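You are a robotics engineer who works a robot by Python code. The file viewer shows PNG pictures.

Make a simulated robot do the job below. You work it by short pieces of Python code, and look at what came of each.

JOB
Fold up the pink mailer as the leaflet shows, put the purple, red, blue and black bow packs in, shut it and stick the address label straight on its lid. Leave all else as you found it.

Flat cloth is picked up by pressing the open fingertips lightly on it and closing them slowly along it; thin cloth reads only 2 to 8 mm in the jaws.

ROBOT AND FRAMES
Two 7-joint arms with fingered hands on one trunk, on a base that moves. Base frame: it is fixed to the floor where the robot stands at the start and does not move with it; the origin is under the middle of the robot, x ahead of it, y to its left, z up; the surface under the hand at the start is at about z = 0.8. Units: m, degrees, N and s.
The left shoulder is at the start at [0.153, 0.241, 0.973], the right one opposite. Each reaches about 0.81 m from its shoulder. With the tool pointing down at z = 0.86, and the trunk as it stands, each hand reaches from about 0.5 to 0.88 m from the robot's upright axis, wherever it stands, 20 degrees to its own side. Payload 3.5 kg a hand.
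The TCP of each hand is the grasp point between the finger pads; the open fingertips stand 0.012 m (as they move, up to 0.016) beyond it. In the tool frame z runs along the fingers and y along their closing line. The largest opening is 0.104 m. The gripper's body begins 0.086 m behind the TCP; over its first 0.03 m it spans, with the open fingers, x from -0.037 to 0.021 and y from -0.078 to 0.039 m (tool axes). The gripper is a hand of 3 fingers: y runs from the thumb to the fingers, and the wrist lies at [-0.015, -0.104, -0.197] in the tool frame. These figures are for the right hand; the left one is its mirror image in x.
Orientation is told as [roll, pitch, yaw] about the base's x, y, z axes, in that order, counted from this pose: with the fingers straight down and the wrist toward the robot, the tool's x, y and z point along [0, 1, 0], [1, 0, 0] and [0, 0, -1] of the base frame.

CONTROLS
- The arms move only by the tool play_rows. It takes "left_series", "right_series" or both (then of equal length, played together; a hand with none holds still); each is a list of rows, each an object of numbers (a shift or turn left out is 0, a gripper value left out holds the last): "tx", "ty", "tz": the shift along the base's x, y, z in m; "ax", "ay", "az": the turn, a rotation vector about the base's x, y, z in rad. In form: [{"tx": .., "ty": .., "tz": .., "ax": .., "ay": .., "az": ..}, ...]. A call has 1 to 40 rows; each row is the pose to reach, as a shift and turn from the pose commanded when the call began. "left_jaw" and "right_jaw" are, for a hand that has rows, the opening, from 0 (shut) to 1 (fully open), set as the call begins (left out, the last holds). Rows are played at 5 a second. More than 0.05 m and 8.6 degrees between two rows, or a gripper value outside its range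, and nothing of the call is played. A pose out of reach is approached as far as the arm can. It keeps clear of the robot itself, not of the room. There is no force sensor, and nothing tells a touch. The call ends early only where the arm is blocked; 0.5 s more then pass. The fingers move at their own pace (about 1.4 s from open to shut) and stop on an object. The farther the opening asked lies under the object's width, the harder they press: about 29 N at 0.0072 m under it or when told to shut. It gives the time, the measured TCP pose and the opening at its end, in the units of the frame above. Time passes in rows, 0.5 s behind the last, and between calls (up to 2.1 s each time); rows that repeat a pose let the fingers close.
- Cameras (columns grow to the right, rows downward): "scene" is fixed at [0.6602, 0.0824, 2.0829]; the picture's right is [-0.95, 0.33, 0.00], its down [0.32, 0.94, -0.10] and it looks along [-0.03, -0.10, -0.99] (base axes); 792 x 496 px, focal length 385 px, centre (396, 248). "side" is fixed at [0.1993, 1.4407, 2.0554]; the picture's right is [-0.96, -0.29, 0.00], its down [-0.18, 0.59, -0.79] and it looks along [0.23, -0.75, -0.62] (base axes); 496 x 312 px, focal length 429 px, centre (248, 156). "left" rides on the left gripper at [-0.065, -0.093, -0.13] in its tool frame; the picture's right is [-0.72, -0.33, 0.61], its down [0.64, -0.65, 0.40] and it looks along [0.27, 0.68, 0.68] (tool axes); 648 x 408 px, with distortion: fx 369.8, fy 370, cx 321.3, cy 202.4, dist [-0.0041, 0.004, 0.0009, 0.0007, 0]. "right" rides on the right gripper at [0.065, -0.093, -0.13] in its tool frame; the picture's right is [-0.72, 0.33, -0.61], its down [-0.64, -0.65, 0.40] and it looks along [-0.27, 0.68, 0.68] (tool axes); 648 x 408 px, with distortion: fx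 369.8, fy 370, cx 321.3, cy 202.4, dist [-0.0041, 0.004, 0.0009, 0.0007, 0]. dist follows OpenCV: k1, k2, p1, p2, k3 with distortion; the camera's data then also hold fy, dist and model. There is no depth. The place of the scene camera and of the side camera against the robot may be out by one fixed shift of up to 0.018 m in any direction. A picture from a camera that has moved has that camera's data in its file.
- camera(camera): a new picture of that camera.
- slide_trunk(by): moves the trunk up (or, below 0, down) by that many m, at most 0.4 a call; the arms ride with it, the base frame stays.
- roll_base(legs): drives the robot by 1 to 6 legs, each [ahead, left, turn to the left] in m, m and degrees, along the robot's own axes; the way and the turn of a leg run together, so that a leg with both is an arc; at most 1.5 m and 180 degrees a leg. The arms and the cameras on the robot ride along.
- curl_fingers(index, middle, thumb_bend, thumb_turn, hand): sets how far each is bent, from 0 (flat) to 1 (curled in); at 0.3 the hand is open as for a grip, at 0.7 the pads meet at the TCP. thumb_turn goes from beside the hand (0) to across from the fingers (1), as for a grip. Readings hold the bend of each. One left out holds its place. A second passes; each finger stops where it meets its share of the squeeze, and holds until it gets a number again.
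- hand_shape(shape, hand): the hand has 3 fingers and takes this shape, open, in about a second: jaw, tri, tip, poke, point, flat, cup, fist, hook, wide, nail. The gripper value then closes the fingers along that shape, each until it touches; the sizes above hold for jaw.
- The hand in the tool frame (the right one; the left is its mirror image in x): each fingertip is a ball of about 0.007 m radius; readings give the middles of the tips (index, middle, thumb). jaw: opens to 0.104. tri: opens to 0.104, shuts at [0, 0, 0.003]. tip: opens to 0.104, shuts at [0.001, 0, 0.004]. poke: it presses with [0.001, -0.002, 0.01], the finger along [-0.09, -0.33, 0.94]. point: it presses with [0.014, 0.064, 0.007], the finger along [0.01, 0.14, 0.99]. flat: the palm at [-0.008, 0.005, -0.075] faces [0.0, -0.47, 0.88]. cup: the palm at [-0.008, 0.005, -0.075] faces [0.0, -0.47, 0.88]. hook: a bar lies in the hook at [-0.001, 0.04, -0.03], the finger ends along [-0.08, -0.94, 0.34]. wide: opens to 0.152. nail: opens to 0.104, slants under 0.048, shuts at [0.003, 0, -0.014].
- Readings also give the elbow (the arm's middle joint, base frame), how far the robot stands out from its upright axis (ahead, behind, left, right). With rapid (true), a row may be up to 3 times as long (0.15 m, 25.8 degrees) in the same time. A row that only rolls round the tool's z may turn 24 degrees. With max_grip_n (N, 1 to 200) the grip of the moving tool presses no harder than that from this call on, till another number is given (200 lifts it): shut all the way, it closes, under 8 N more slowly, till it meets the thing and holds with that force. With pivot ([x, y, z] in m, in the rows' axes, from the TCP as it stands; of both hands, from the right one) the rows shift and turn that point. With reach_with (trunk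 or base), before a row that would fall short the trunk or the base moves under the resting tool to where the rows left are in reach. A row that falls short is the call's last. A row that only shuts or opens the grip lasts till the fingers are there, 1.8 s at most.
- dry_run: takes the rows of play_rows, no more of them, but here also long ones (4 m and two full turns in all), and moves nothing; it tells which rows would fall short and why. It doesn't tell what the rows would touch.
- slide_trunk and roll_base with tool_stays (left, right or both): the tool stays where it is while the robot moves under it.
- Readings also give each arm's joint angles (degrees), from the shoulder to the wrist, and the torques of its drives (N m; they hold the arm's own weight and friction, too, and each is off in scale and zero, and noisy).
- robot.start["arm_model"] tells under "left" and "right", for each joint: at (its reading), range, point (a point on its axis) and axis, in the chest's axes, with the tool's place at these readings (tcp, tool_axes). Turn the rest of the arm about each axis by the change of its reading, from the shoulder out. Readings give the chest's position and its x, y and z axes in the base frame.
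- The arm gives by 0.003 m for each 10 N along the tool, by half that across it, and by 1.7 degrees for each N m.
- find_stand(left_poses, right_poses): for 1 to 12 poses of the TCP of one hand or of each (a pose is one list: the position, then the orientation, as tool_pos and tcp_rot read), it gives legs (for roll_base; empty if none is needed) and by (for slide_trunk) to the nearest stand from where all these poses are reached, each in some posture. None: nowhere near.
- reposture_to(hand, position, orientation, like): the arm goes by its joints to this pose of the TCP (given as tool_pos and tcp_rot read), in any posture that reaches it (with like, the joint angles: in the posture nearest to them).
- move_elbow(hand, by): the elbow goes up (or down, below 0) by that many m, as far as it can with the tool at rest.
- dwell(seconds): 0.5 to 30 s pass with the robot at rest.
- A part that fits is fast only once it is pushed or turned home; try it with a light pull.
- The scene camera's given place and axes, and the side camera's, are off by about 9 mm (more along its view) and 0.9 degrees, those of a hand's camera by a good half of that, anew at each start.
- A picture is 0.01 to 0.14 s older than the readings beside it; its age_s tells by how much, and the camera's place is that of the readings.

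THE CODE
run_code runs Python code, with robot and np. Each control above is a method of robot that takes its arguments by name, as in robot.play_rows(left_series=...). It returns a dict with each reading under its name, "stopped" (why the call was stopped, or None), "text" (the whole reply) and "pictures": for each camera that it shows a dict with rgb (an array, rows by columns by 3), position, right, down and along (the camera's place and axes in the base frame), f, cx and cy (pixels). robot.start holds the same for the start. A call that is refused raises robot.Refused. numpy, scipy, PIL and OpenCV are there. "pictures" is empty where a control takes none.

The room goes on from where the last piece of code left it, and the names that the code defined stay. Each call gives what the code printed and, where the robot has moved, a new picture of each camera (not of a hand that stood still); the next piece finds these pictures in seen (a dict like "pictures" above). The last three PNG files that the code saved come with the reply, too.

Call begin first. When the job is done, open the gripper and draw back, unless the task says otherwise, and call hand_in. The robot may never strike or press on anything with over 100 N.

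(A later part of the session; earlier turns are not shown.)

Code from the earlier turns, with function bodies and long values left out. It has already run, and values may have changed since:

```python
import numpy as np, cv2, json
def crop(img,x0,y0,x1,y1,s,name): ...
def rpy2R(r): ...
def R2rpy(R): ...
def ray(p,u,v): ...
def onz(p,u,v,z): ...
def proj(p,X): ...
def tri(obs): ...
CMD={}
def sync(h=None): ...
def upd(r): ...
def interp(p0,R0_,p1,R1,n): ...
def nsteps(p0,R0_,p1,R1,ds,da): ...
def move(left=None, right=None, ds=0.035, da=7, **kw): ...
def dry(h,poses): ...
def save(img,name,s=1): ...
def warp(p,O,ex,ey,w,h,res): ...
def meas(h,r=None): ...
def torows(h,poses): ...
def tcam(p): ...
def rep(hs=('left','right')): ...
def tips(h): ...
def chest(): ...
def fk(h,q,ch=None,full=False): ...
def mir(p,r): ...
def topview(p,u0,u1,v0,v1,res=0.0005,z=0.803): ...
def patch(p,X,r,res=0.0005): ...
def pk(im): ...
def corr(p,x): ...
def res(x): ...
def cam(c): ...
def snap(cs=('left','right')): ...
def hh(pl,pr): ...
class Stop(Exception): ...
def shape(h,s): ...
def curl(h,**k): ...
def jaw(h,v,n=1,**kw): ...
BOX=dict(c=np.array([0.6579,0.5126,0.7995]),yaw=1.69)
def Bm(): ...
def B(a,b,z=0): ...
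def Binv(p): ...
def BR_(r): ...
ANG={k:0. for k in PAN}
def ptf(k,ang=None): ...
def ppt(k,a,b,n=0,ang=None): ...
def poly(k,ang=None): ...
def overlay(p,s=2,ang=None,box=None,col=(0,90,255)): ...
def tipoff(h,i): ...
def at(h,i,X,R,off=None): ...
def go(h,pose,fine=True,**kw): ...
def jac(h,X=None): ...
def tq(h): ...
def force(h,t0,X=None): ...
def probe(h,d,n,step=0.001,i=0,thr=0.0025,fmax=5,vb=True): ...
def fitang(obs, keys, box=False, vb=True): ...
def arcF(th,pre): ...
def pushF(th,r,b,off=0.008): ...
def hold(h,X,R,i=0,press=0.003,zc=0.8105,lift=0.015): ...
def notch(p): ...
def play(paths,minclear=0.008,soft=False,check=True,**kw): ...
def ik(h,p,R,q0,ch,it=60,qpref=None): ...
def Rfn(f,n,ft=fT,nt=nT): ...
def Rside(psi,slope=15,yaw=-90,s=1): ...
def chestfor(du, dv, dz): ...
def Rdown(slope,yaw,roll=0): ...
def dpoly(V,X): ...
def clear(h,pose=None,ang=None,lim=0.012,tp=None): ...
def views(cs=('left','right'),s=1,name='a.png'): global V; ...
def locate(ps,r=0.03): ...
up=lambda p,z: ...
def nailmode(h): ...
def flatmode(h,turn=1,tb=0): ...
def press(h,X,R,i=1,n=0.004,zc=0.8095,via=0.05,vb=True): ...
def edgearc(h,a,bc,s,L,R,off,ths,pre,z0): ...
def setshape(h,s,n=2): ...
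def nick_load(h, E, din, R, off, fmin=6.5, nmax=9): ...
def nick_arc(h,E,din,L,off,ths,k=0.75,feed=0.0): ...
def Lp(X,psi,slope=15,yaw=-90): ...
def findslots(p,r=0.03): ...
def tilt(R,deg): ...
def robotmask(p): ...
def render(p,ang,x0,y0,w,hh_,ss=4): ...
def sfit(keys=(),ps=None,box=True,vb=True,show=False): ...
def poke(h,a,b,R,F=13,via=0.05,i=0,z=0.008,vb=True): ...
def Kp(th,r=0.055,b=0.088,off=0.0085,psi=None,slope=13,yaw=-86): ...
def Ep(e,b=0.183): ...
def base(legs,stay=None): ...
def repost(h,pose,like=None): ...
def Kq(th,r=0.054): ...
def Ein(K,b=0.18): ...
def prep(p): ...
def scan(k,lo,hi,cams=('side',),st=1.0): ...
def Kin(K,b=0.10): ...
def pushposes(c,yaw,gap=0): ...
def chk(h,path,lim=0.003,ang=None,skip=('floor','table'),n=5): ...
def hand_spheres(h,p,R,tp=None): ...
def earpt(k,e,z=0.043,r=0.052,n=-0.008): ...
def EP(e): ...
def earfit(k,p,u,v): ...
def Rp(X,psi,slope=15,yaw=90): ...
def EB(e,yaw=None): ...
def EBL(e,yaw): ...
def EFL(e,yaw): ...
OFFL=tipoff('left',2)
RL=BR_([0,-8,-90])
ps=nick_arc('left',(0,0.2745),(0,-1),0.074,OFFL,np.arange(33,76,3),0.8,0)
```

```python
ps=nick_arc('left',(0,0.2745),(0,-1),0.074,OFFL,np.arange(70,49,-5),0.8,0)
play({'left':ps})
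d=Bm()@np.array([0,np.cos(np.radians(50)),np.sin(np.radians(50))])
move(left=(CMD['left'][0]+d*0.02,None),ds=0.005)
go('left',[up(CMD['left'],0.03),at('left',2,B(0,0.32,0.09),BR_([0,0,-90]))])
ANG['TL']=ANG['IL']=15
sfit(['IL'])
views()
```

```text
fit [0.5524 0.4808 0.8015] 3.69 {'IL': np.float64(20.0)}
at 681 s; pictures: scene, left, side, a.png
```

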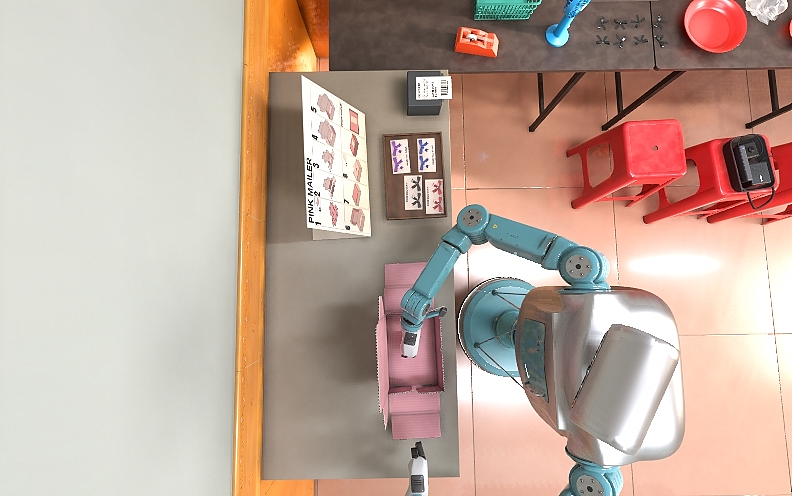

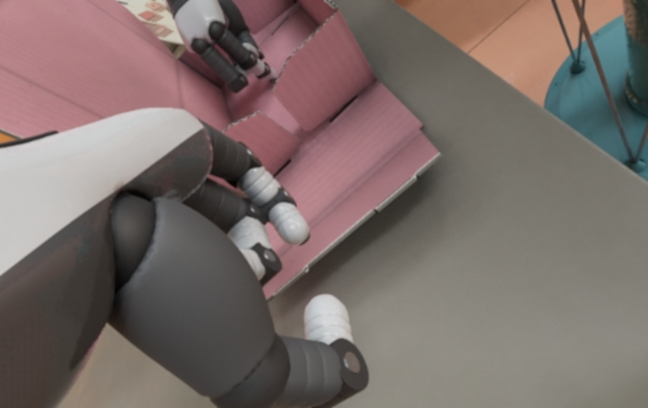

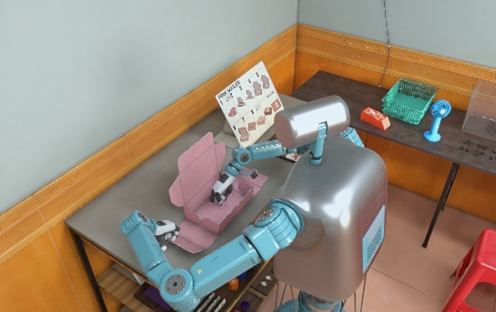

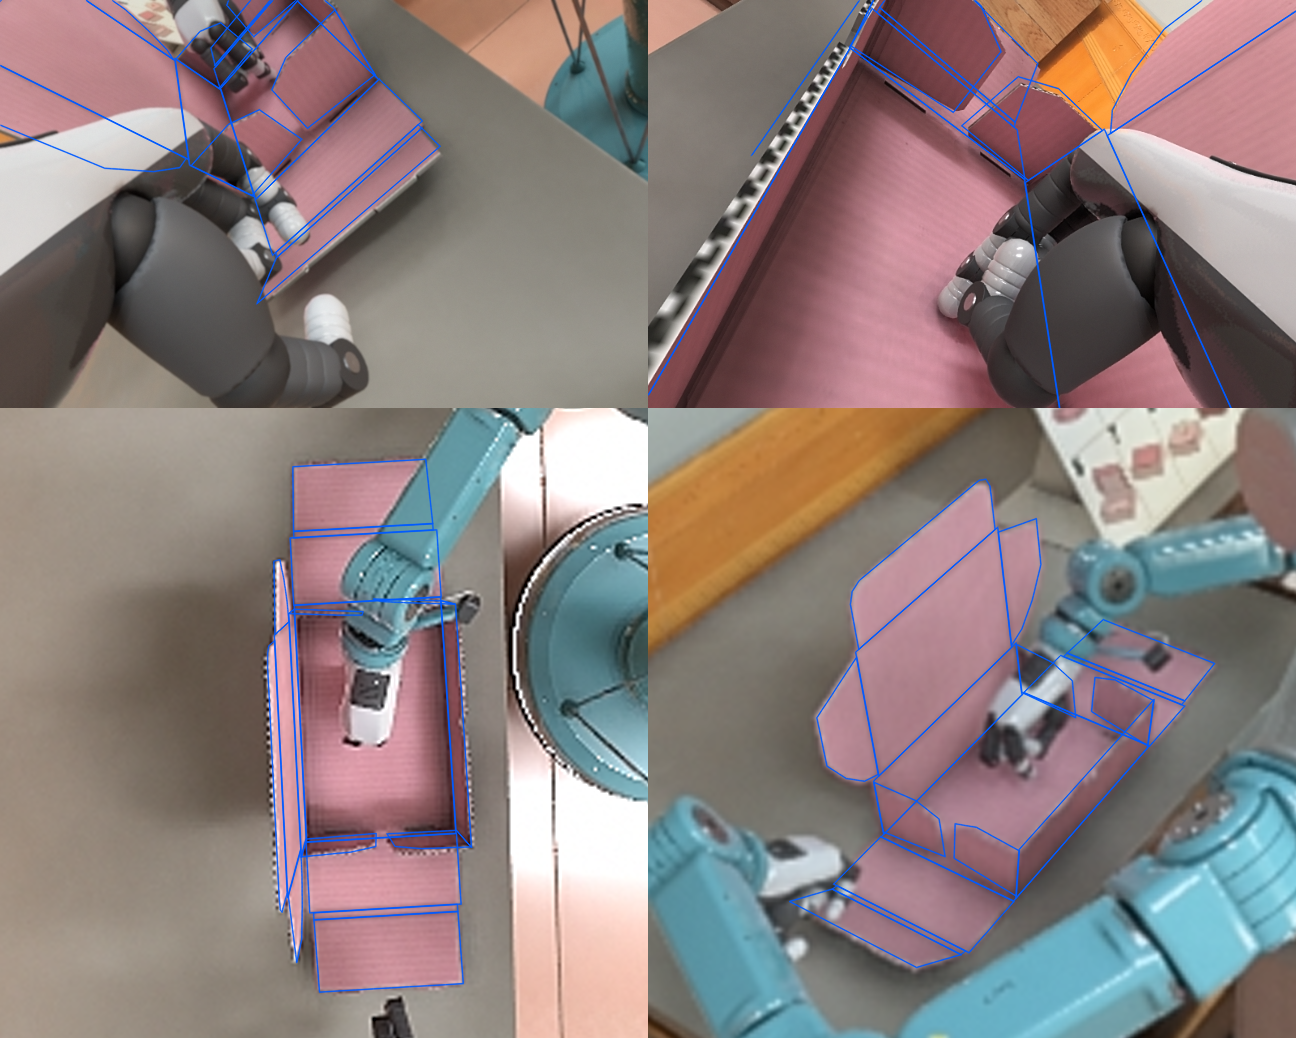

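```python
ANG['TL']=ANG['IL']=16.5
BOX['c'][1]=0.483;BOX['yaw']=3.5
go('left',at('left',2,B(0,0.37,0.09),BR_([0,0,-90])))
setshape('left','flat')
r=curl('left',index=0,middle=0);print(r['left_fingertips'],r['left_bend'])
def sidept(s,S,phi,rf,n=-0.0085,a=0.0):
    k='L' if s>0 else 'R'
    return ppt('I'+k,a,s*(0.204+rf),n,dict(ANG,**{'S'+k:S,'T'+k:phi/2,'I'+k:phi/2}))
def sideang(s,S,phi):
    k='L' if s>0 else 'R'
    return dict(ANG,**{'S'+k:S,'T'+k:phi/2,'I'+k:phi/2})
for S,phi in [(0,33),(15,42),(30,45),(60,48),(90,50)]:
    X=sidept(1,S,phi,0.05,a=0.008);q=Lp(X,180,28)
    print(S,Binv(X),R2rpy(Bm().T@q[1]).round(),clear('left',q,sideang(1,S,phi),0.012),round(hh(q,CMD['right']),3))
```

```text
left flat [0.01, 0.0, 0.71, 0.0] [[-0.0115, 0.0966, -0.0252], [0.0108, 0.1062, -0.0189], [-0.0401, 0.0561, -0.0467]]
[[-0.0115, 0.0966, -0.0252], [0.0108, 0.1062, -0.0189], [-0.0401, 0.0561, -0.0467]] [0.01, 0.0, 0.71, 0.0]
0 [0.008  0.2503 0.0221] [  0. -12. -90.] ['IL-mid19 0'] 0.221
15 [0.008  0.2346 0.0602] [  0. -12. -90.] ['IL-mid19 0'] 0.206
30 [0.008  0.2127 0.0879] [  0. -12. -90.] ['IL-mid19 0'] 0.187
60 [0.008  0.1541 0.1199] [  0. -12. -90.] ['IL-mid19 -0'] 0.131
90 [0.008  0.0887 0.1175] [  0. -12. -90.] ['IL-mid19 0'] 0.067
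at 686 s; pictures: scene, left, side
```

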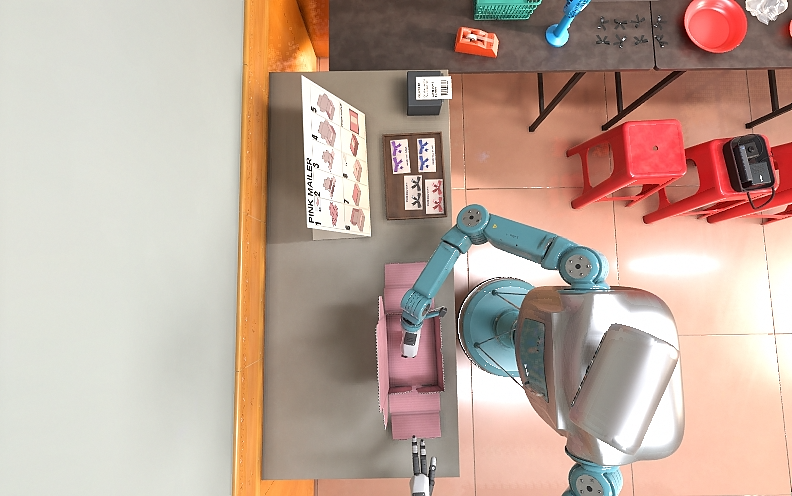

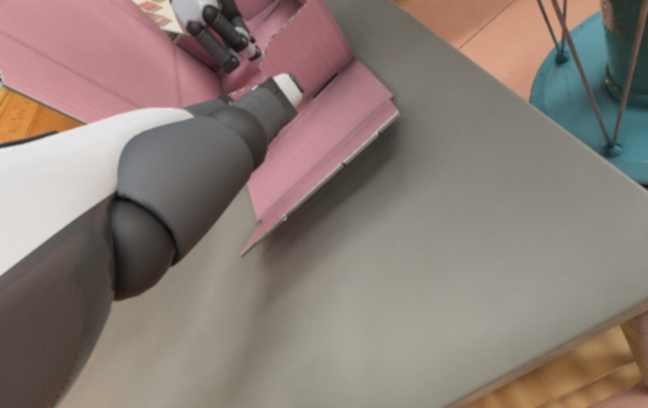

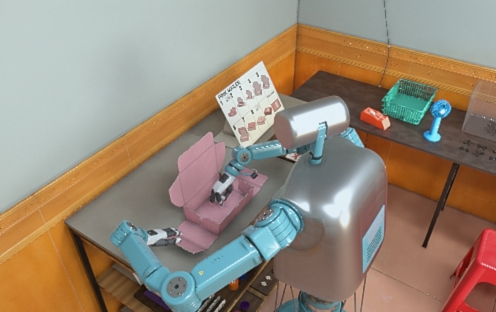

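```python
pre=[Lp(B(0.008,0.29,0.05),180,28),Lp(B(0.008,0.285,0.014),180,28),Lp(B(0.008,0.25,0.014),180,28)]
arc=[Lp(sidept(1,S,np.interp(S,[0,15,30,60,90],[33,42,45,48,50]),0.05,a=0.008),180,28) for S in range(0,66,5)]
if chk('left',pre) and dry('left',pre+arc).startswith('every'):
    go('left',pre)
    play({'left':arc})
    ANG.update(sideang(1,65,48))
    print(Binv(tips('left')[1]),tipoff('left',1))
    views()
```

```text
left contacts {} | every row is in reach
[0.0078 0.1387 0.1315] [ 0.013   0.1107 -0.0249]
at 692 s; pictures: scene, left, side, a.png
```

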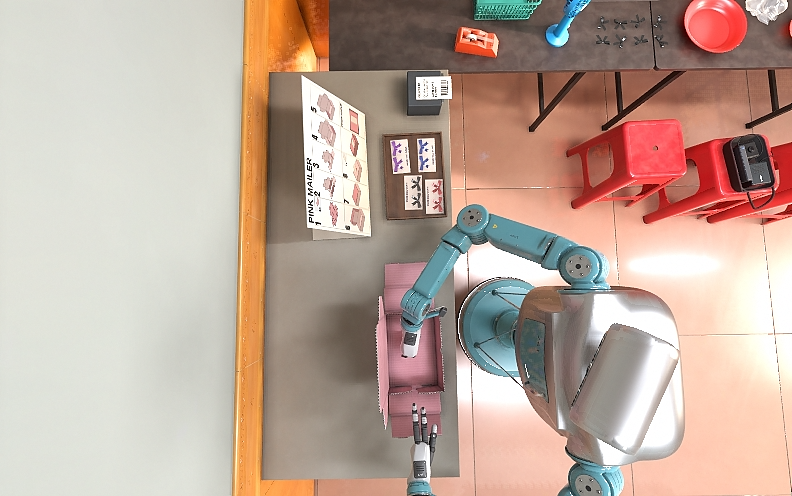

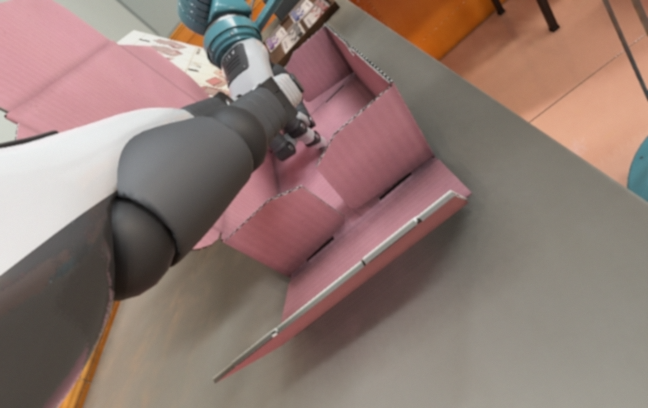

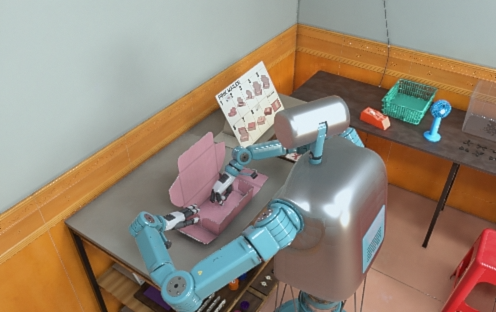

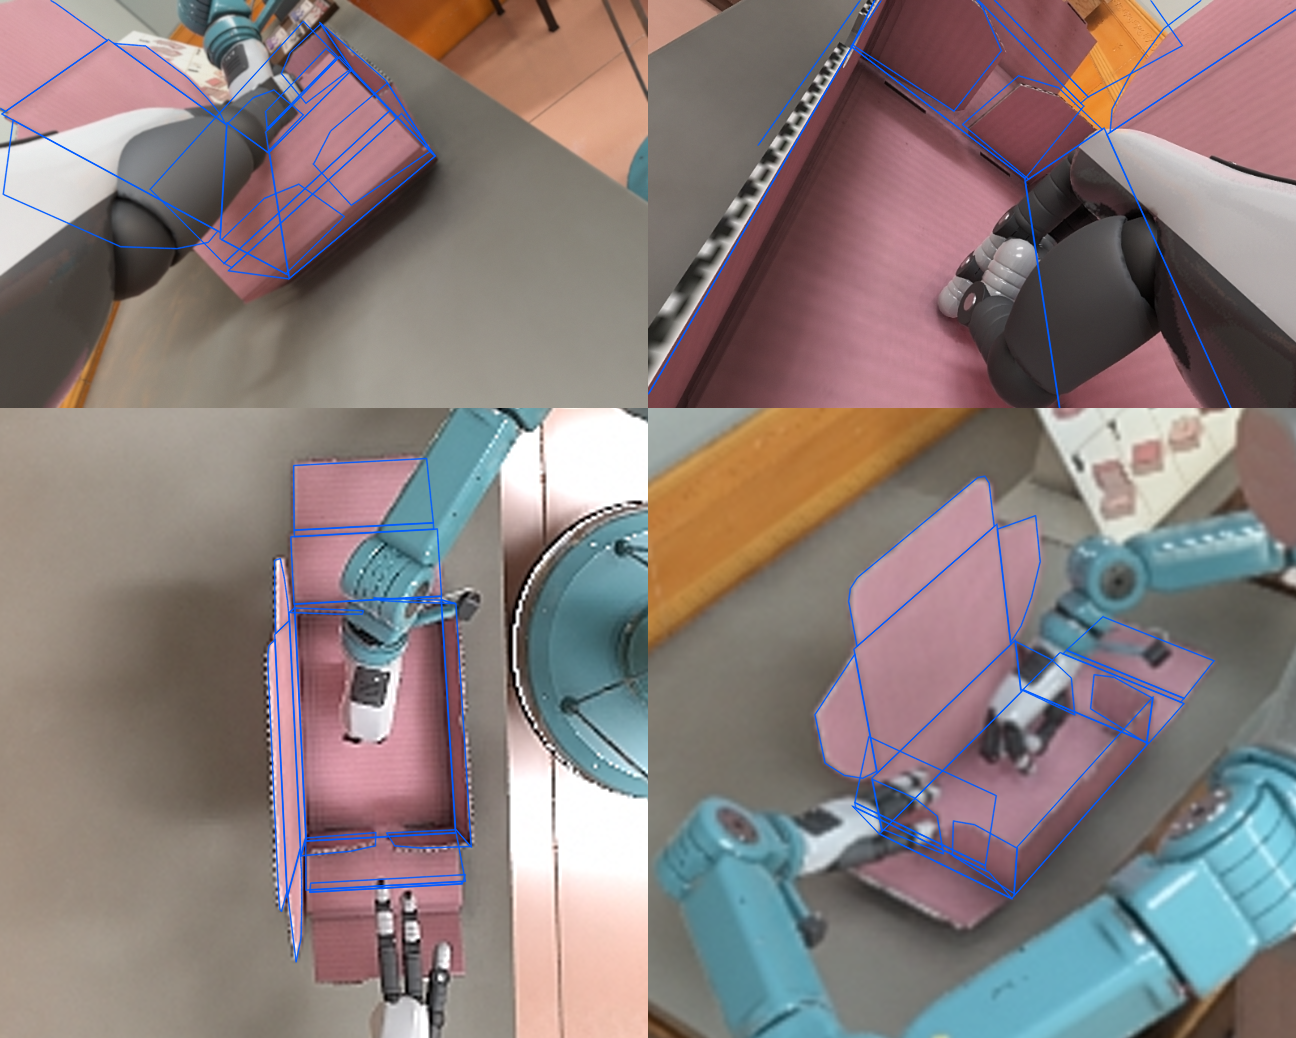

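```python
pold=V['left']
ANG.update(sideang(1,12,35))
go('left',[up(CMD['left'],0.02),Lp(B(0.008,0.26,0.15),180,40)])
sfit(['SL','IL'])
views()
save(V['left']['rgb'],'b.png',2)
```

```text
fit [0.5524 0.4806 0.8015] 3.66 {'SL': np.float64(19.3), 'IL': np.float64(12.4)}
at 695 s; pictures: scene, left, side, a.png, b.png
```

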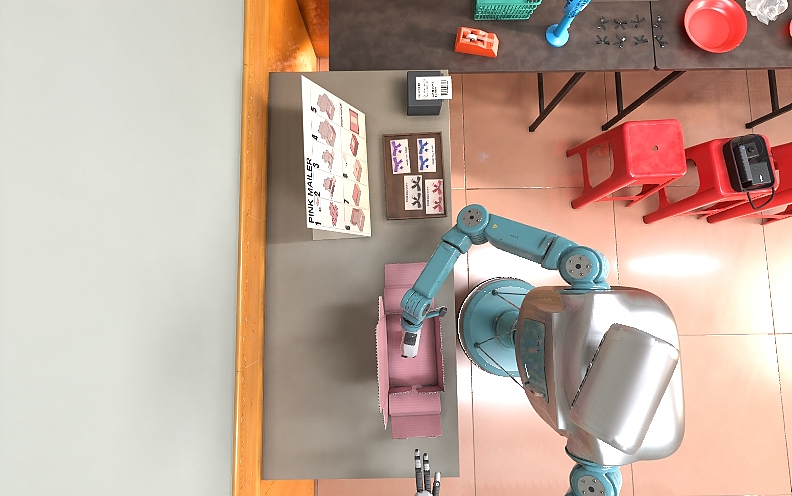

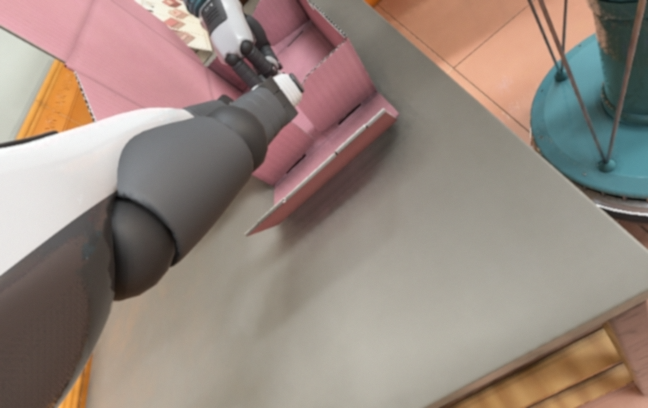

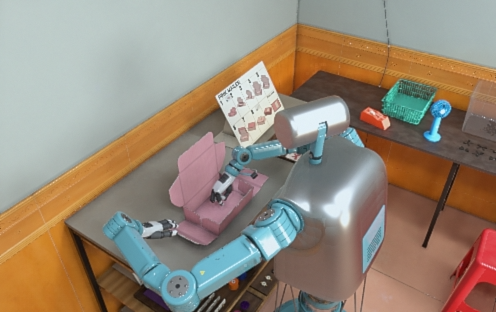

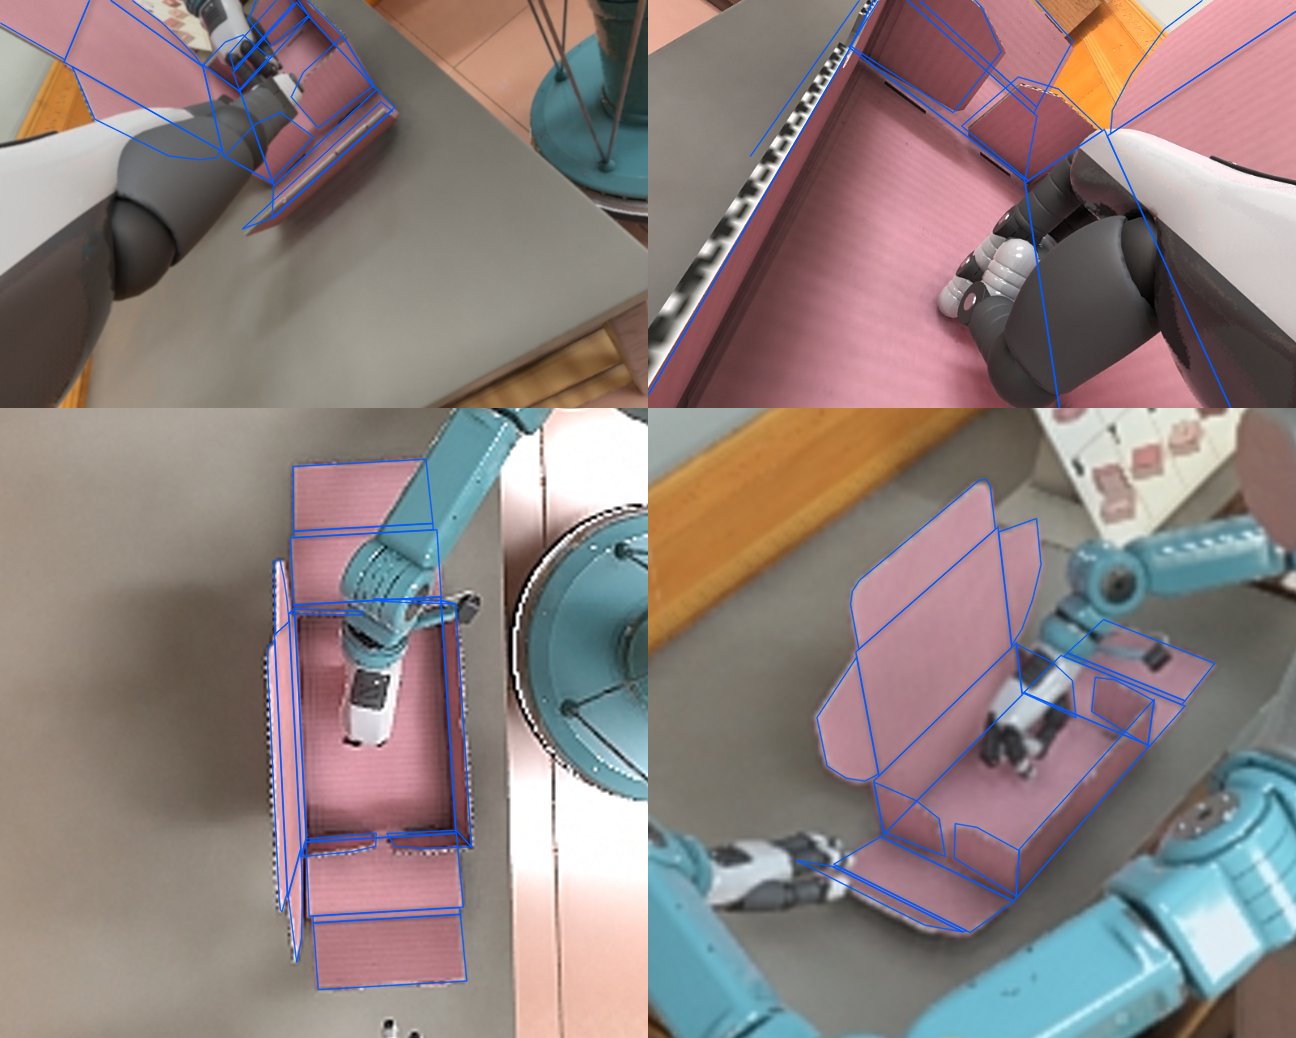

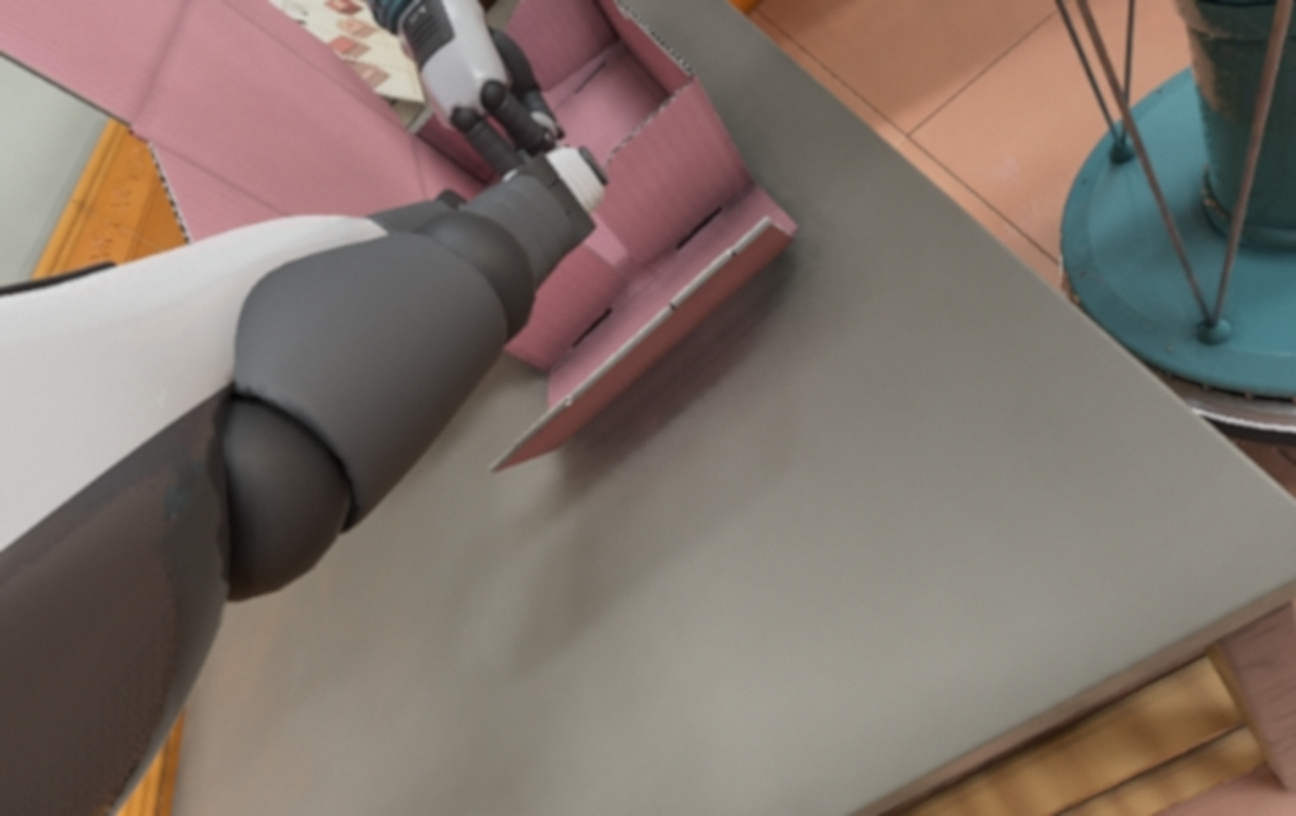

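```python
BOX['c'][1]=0.483
def outpt(s,S,r,n=-0.0085,a=0.0):
    k='SL' if s>0 else 'SR'
    return ppt(k,a,s*(0.1245+r),n,dict(ANG,**{k:S}))
ANG.update(sideang(1,17,32))
pre=[Lp(B(0.006,0.29,0.10),180,28),Lp(B(0.006,0.27,0.012),180,28),Lp(B(0.006,0.205,0.009),180,28)]
arc=[Lp(outpt(1,S,0.054,a=0.006),180,28) for S in range(20,91,5)]
print(chk('left',pre));print(dry('left',pre+arc)[:100])
for S,q in list(zip(range(20,91,5),arc))[::3]: print(S,clear('left',q,sideang(1,S,32),0.008))
go('left',pre)
play({'left':arc[:11]})
ANG.update(sideang(1,70,32))
print(Binv(tips('left')[1]),tipoff('left',1))
views()
```

```text
left contacts {} | every row is in reach
True
every row is in reach
left fingertips at the last pose, as now bent (base frame): [[0.696, 0.425, 0.
20 ['SL-mid18 -1', 'TL-mid18 -1', 'IL-idx12 1', 'table-mid19 6']
35 ['SL-mid19 0', 'TL-mid18 3', 'IL-mid18 7']
50 ['SL-mid19 0', 'TL-mid18 8']
65 ['SL-mid19 1']
80 ['SL-mid19 1']
[0.0073 0.1556 0.0413] [ 0.0108  0.1021 -0.0143]
at 700 s; pictures: scene, left, side, a.png
```

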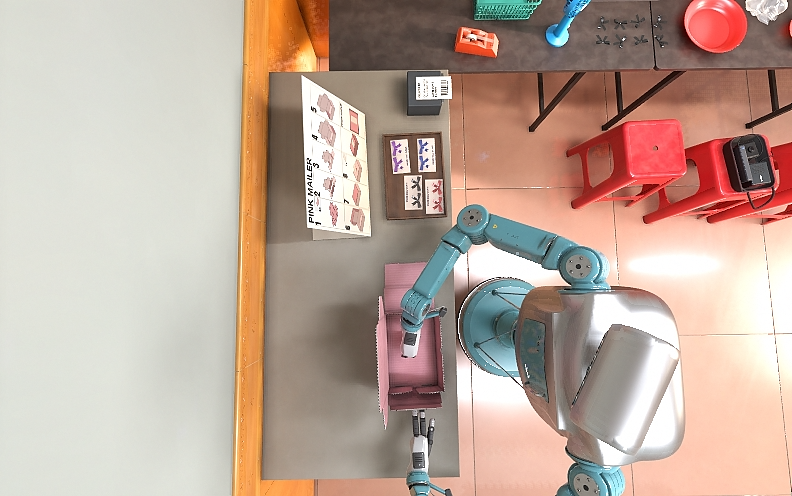

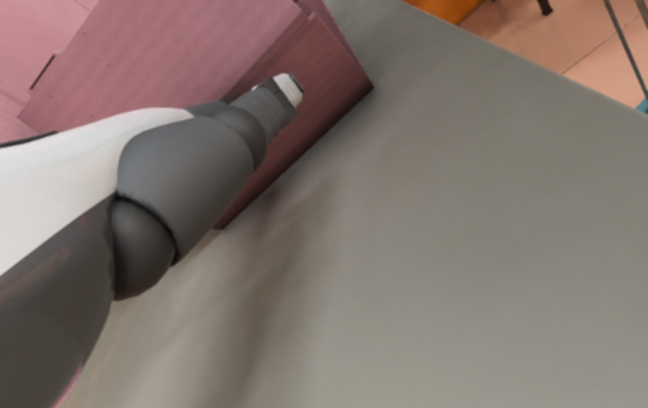

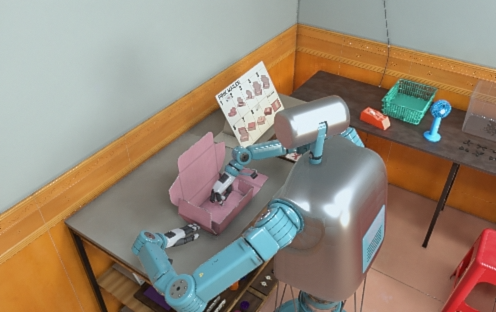

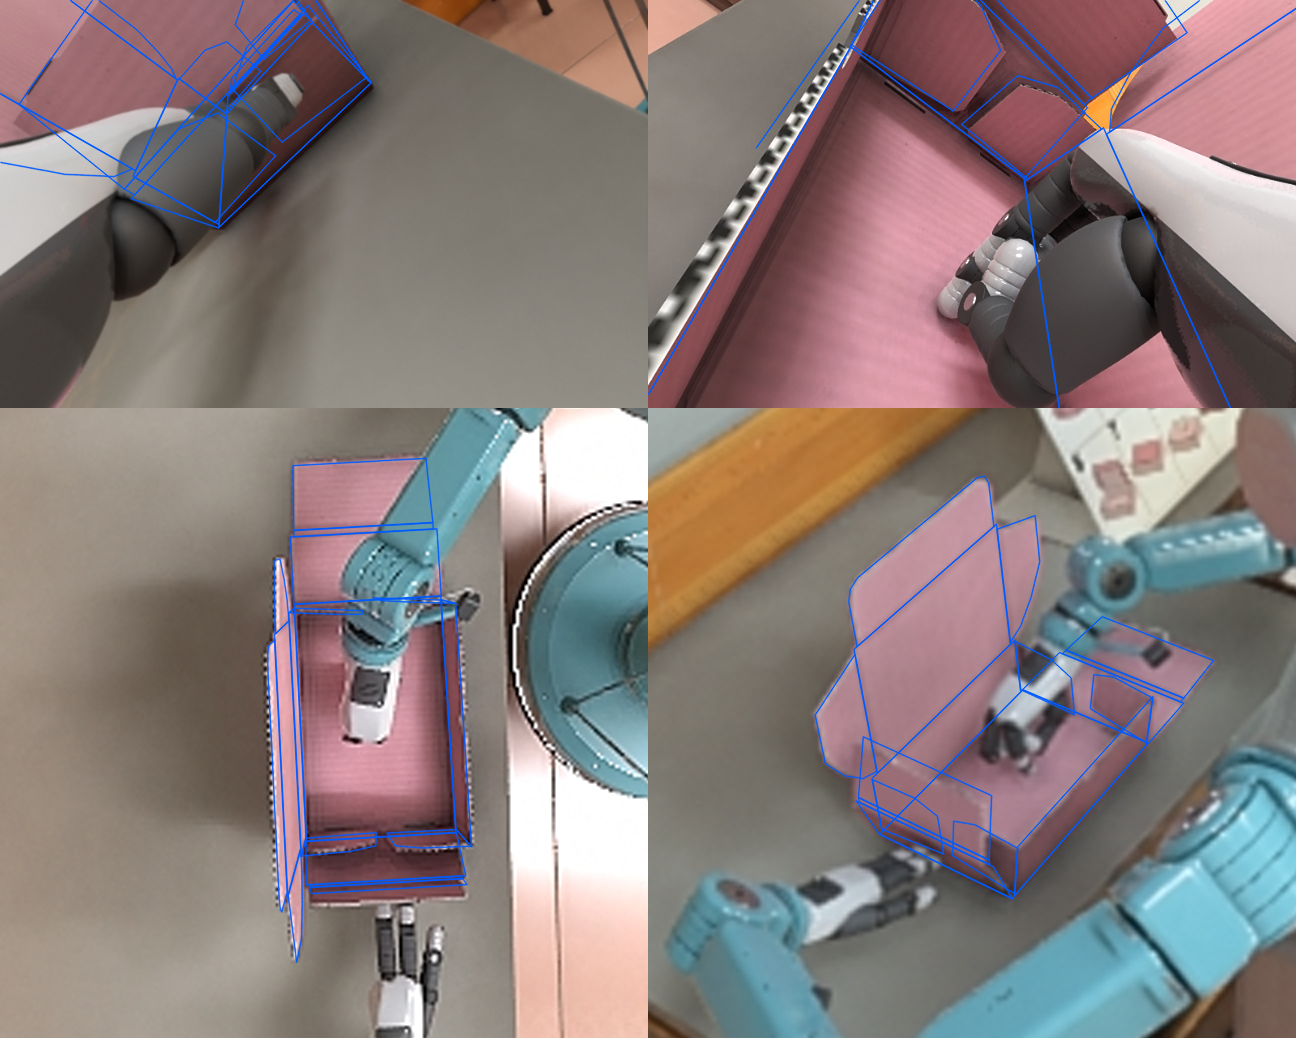

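```python
play({'left':arc[11:]})
print(Binv(tips('left')[1]),tipoff('left',1))
for k in range(2):
    move(left=(CMD['left'][0]+Bm()@np.array([0,-0.003,0.001]),None))
    print(Binv(tips('left')[1]),tipoff('left',1))
ANG.update(sideang(1,88,32))
views()
```

```text
[0.005  0.1326 0.0598] [ 0.0081  0.1103 -0.0237]
[0.0081 0.132  0.062 ] [ 0.0139  0.1094 -0.0238]
[0.0007 0.133  0.0488] [ 0.0058  0.0984 -0.0111]
at 703 s; pictures: scene, left, side, a.png
```

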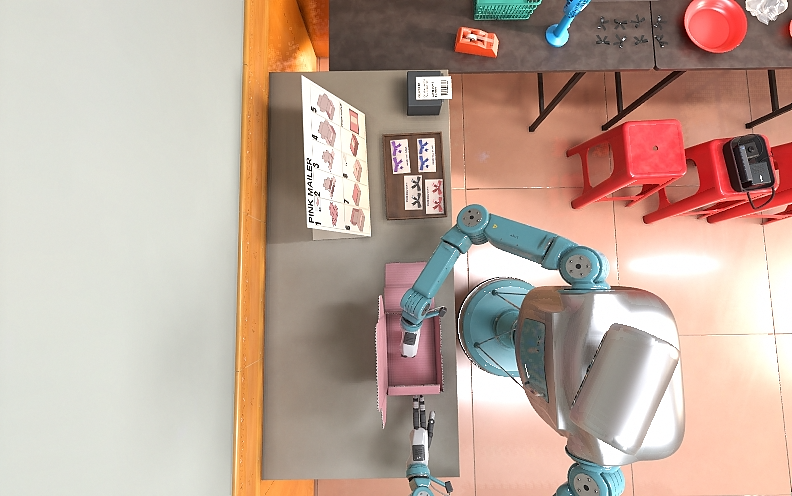

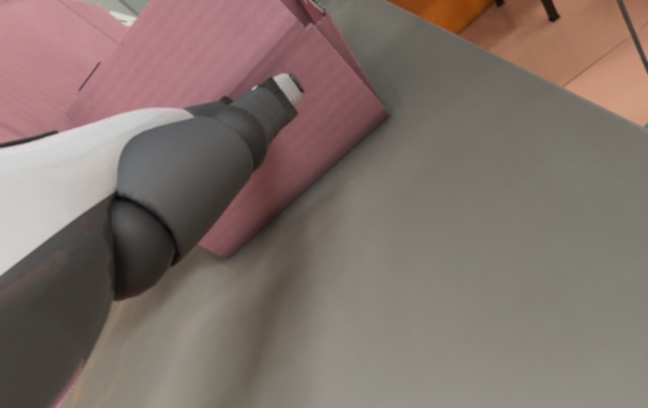

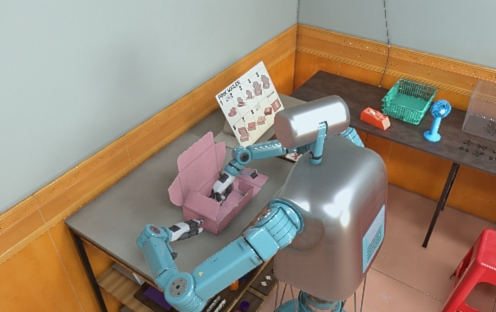

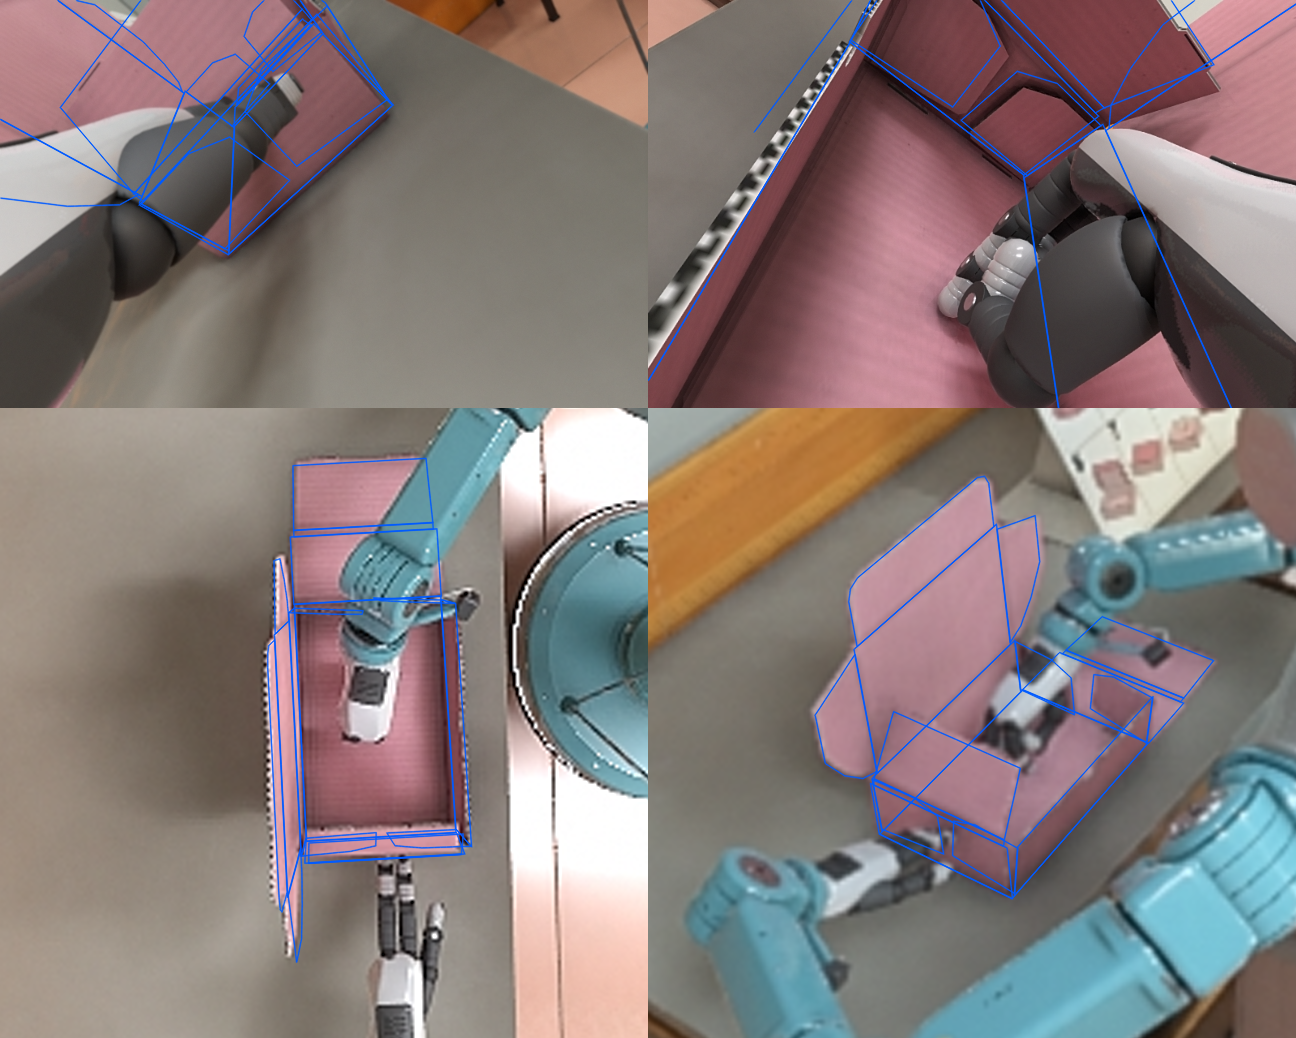

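```python
play({'left':arc[::-1][:10]})
go('left',[Lp(B(0.006,0.24,0.04),180,28),Lp(B(0.006,0.27,0.09),180,28)])
setshape('left','jaw');r=jaw('left',0.8);r=jaw('left',0.8);print(r['left_fingertips'],r['left_bend'])
ANG.update(sideang(1,48,32))
sfit(['SL','IL'])
views()
```

```text
left jaw [0.31, 0.3, 0.3, 0.97] [[-0.0058, 0.0584, 0.0031], [0.0103, 0.0581, 0.0038], [-0.001, -0.0601, 0.0024]]
[[-0.0058, 0.0486, 0.0037], [0.0114, 0.0491, 0.0039], [-0.0001, -0.0498, 0.003]] [0.38, 0.38, 0.39, 0.98]
fit [0.5542 0.4784 0.8015] 2.94 {'SL': np.float64(52.7), 'IL': np.float64(28.8)}
at 711 s; pictures: scene, left, side, a.png
```

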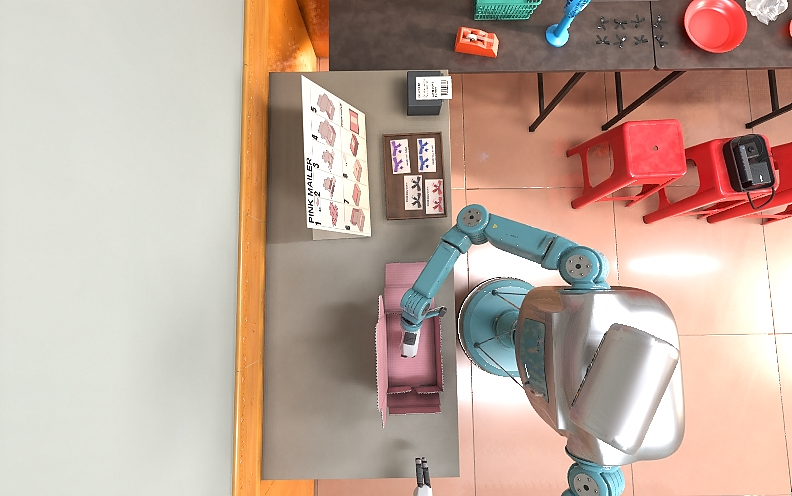

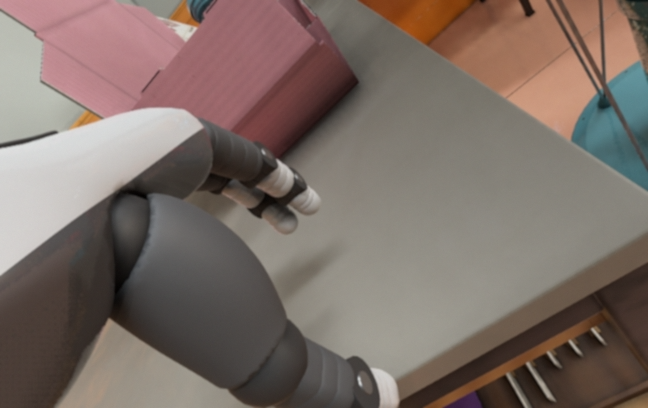

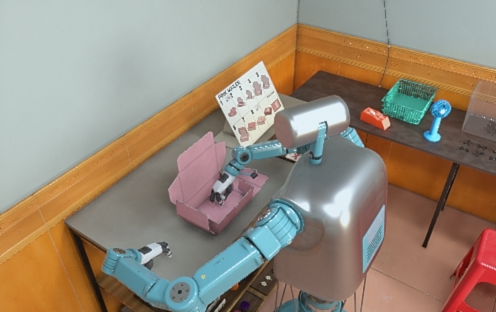

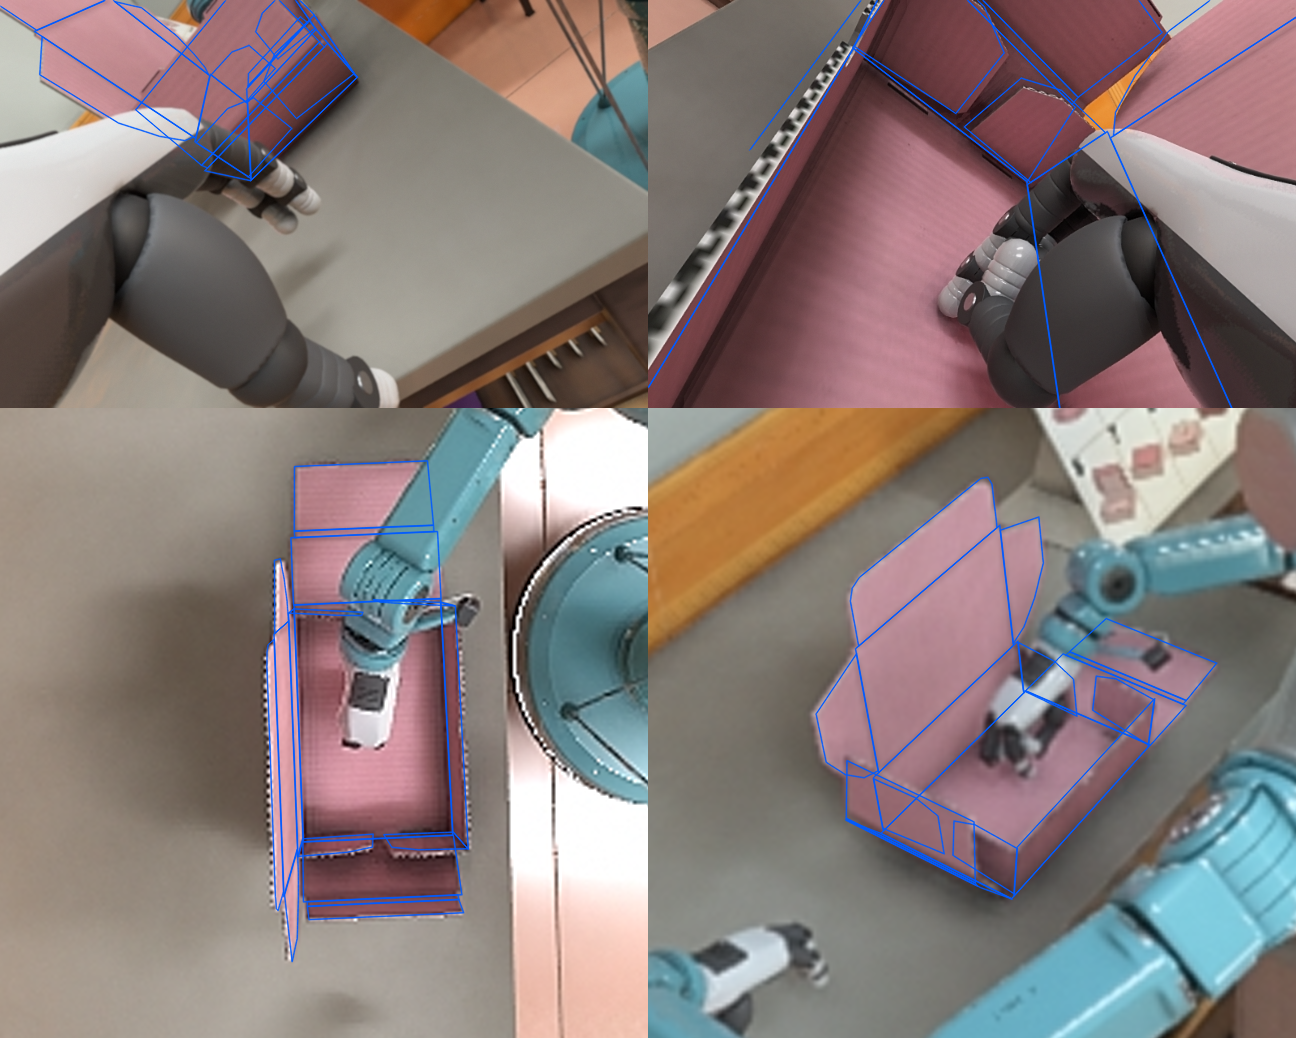

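```python
BOX['c'][1]=0.4805
ANG.update(sideang(1,53,38))
def rollpose(s,S,phi,rf,rt,pmax=60,gf=0.0,gt=0.0,a=0.0):
    Pf=Binv(sidept(s,S,phi,rf,-0.0085-gf,a));Pt=Binv(outpt(s,S,rt,-0.0085-gt,a))
    dv=Pf-Pt;d=np.linalg.norm(dv);pit=np.degrees(np.arctan2(dv[2],-s*dv[1]))
    if pit>pmax:
        pit=pmax;Pt=Pf-d*np.array([0,-s*np.cos(np.radians(pit)),np.sin(np.radians(pit))])
    R=BR_([0,-pit,-90*s]);X=B(*((Pf+Pt)/2))
    return (X-R@np.array([0.0015*s,0,0.0035]),R),float(np.clip((d-0.0155)/0.104,0,1)),pit
def jawtips(h,j):
    s=1 if h=='left' else -1;w=(0.104*j+0.0155)/2
    return np.array([[-0.006*s,w,0.0037],[0.011*s,w,0.004],[0,-w,0.003]])
SCH=[(53,38,0.035,0.045),(70,42,0.04,0.045),(90,48,0.045,0.045),(90,60,0.05,0.045),(90,75,0.05,0.045),(90,90,0.05,0.045),(90,110,0.05,0.043),(90,130,0.05,0.04),(90,150,0.05,0.037),(90,165,0.05,0.033),(90,180,0.05,0.03)]
path=[]
for S,phi,rf,rt in SCH:
    q,j,pit=rollpose(1,S,phi,rf,rt,58);path.append(q)
    print(S,phi,'jaw %.2f pit %.0f'%(j,pit),Binv(q[0]),clear('left',q,sideang(1,S,phi),0.01,tp=jawtips('left',j)),clear('right',None,sideang(1,S,phi),0.02),round(hh(q,CMD['right']),3))
print(dry('left',path)[:400])
```

```text
53 38 jaw 0.54 pit 58 [-0.0015  0.2001  0.0712] ['IL-mid19 0'] ['floor-idx13 -7', 'F-cam7 11', 'eFR-cam7 16', 'table-idx13 -4'] 0.144
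70 42 jaw 0.58 pit 58 [-0.0015  0.1652  0.0849] ['IL-mid19 0'] ['floor-idx13 -7', 'F-cam7 11', 'eFR-cam7 16', 'table-idx13 -4'] 0.112
90 48 jaw 0.62 pit 58 [-0.0015  0.1182  0.0831] ['SL-thb25 4', 'IL-mid19 0'] ['floor-idx13 -7', 'F-cam7 11', 'eFR-cam7 16', 'table-idx13 -4'] 0.067
90 60 jaw 0.65 pit 52 [-0.0015  0.1102  0.0801] ['eFL-thb25 9', 'eKL-thb25 10', 'SL-thb25 1', 'IL-mid19 0'] ['floor-idx13 -7', 'F-cam7 11', 'eFR-cam7 16', 'table-idx13 -4'] 0.054
90 75 jaw 0.62 pit 43 [-0.0015  0.1059  0.0747] ['eFL-thb25 9', 'eKL-thb25 10', 'SL-thb25 1', 'IL-mid19 0'] ['floor-idx13 -7', 'F-cam7 11', 'eFR-cam7 16', 'table-idx13 -4'] 0.041
90 90 jaw 0.58 pit 33 [-0.0015  0.1032  0.0684] ['eFL-thb25 9', 'eKL-thb25 10', 'SL-thb25 1', 'IL-mid19 0'] ['floor-idx13 -7', 'F-cam7 11', 'eFR-cam7 16', 'table-idx13 -4'] 0.032
90 110 jaw 0.51 pit 21 [-0.0015  0.1022  0.0585] ['eFL-thb25 9', 'eKL-thb25 10', 'SL-thb25 1', 'IL-mid19 0'] ['floor-idx13 -7', 'F-cam7 11', 'eFR-cam7 16', 'table-idx13 -4'] 0.029
90 130 jaw 0.42 pit 10 [-0.0015  0.1043  0.0484] ['eFL-thb25 9', 'eKL-thb25 9', 'SL-thb25 1', 'IL-mid19 0'] ['floor-idx13 -7', 'F-cam7 11', 'eFR-cam7 16', 'table-idx13 -4'] 0.029
90 150 jaw 0.31 pit -2 [-0.0015  0.1091  0.0396] ['eFL-thb25 9', 'eKL-thb25 9', 'SL-thb25 0', 'TL-thb23 5', 'IL-mid19 0'] ['floor-idx13 -7', 'F-cam7 11', 'eFR-cam7 16', 'table-idx13 -4'] 0.029
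90 165 jaw 0.21 pit -9 [-0.0015  0.1142  0.0336] ['eFL-thb25 8', 'eKL-thb25 9', 'SL-thb25 0', 'TL-thb23 3', 'IL-mid19 0'] ['floor-idx13 -7', 'F-cam7 11', 'eFR-cam7 16', 'table-idx13 -4'] 0.035
90 180 jaw 0.09 pit -17 [-0.0015  0.12    0.0296] ['eFL-idx13 1', 'eKL-mid19 1', 'SL-thb23 -0', 'TL-thb23 0', 'IL-mid19 0'] ['floor-idx13 -7', 'F-cam7 11', 'eFR-cam7 16', 'table-idx13 -4'] 0.031
every row is in reach
left fingertips at the last pose, as now bent (base frame): [[0.691, 0.357, 0.812], [0.707, 0.352, 0.812], [0.722, 0.446, 0.843]]
at 711 s; pictures: scene, side
```

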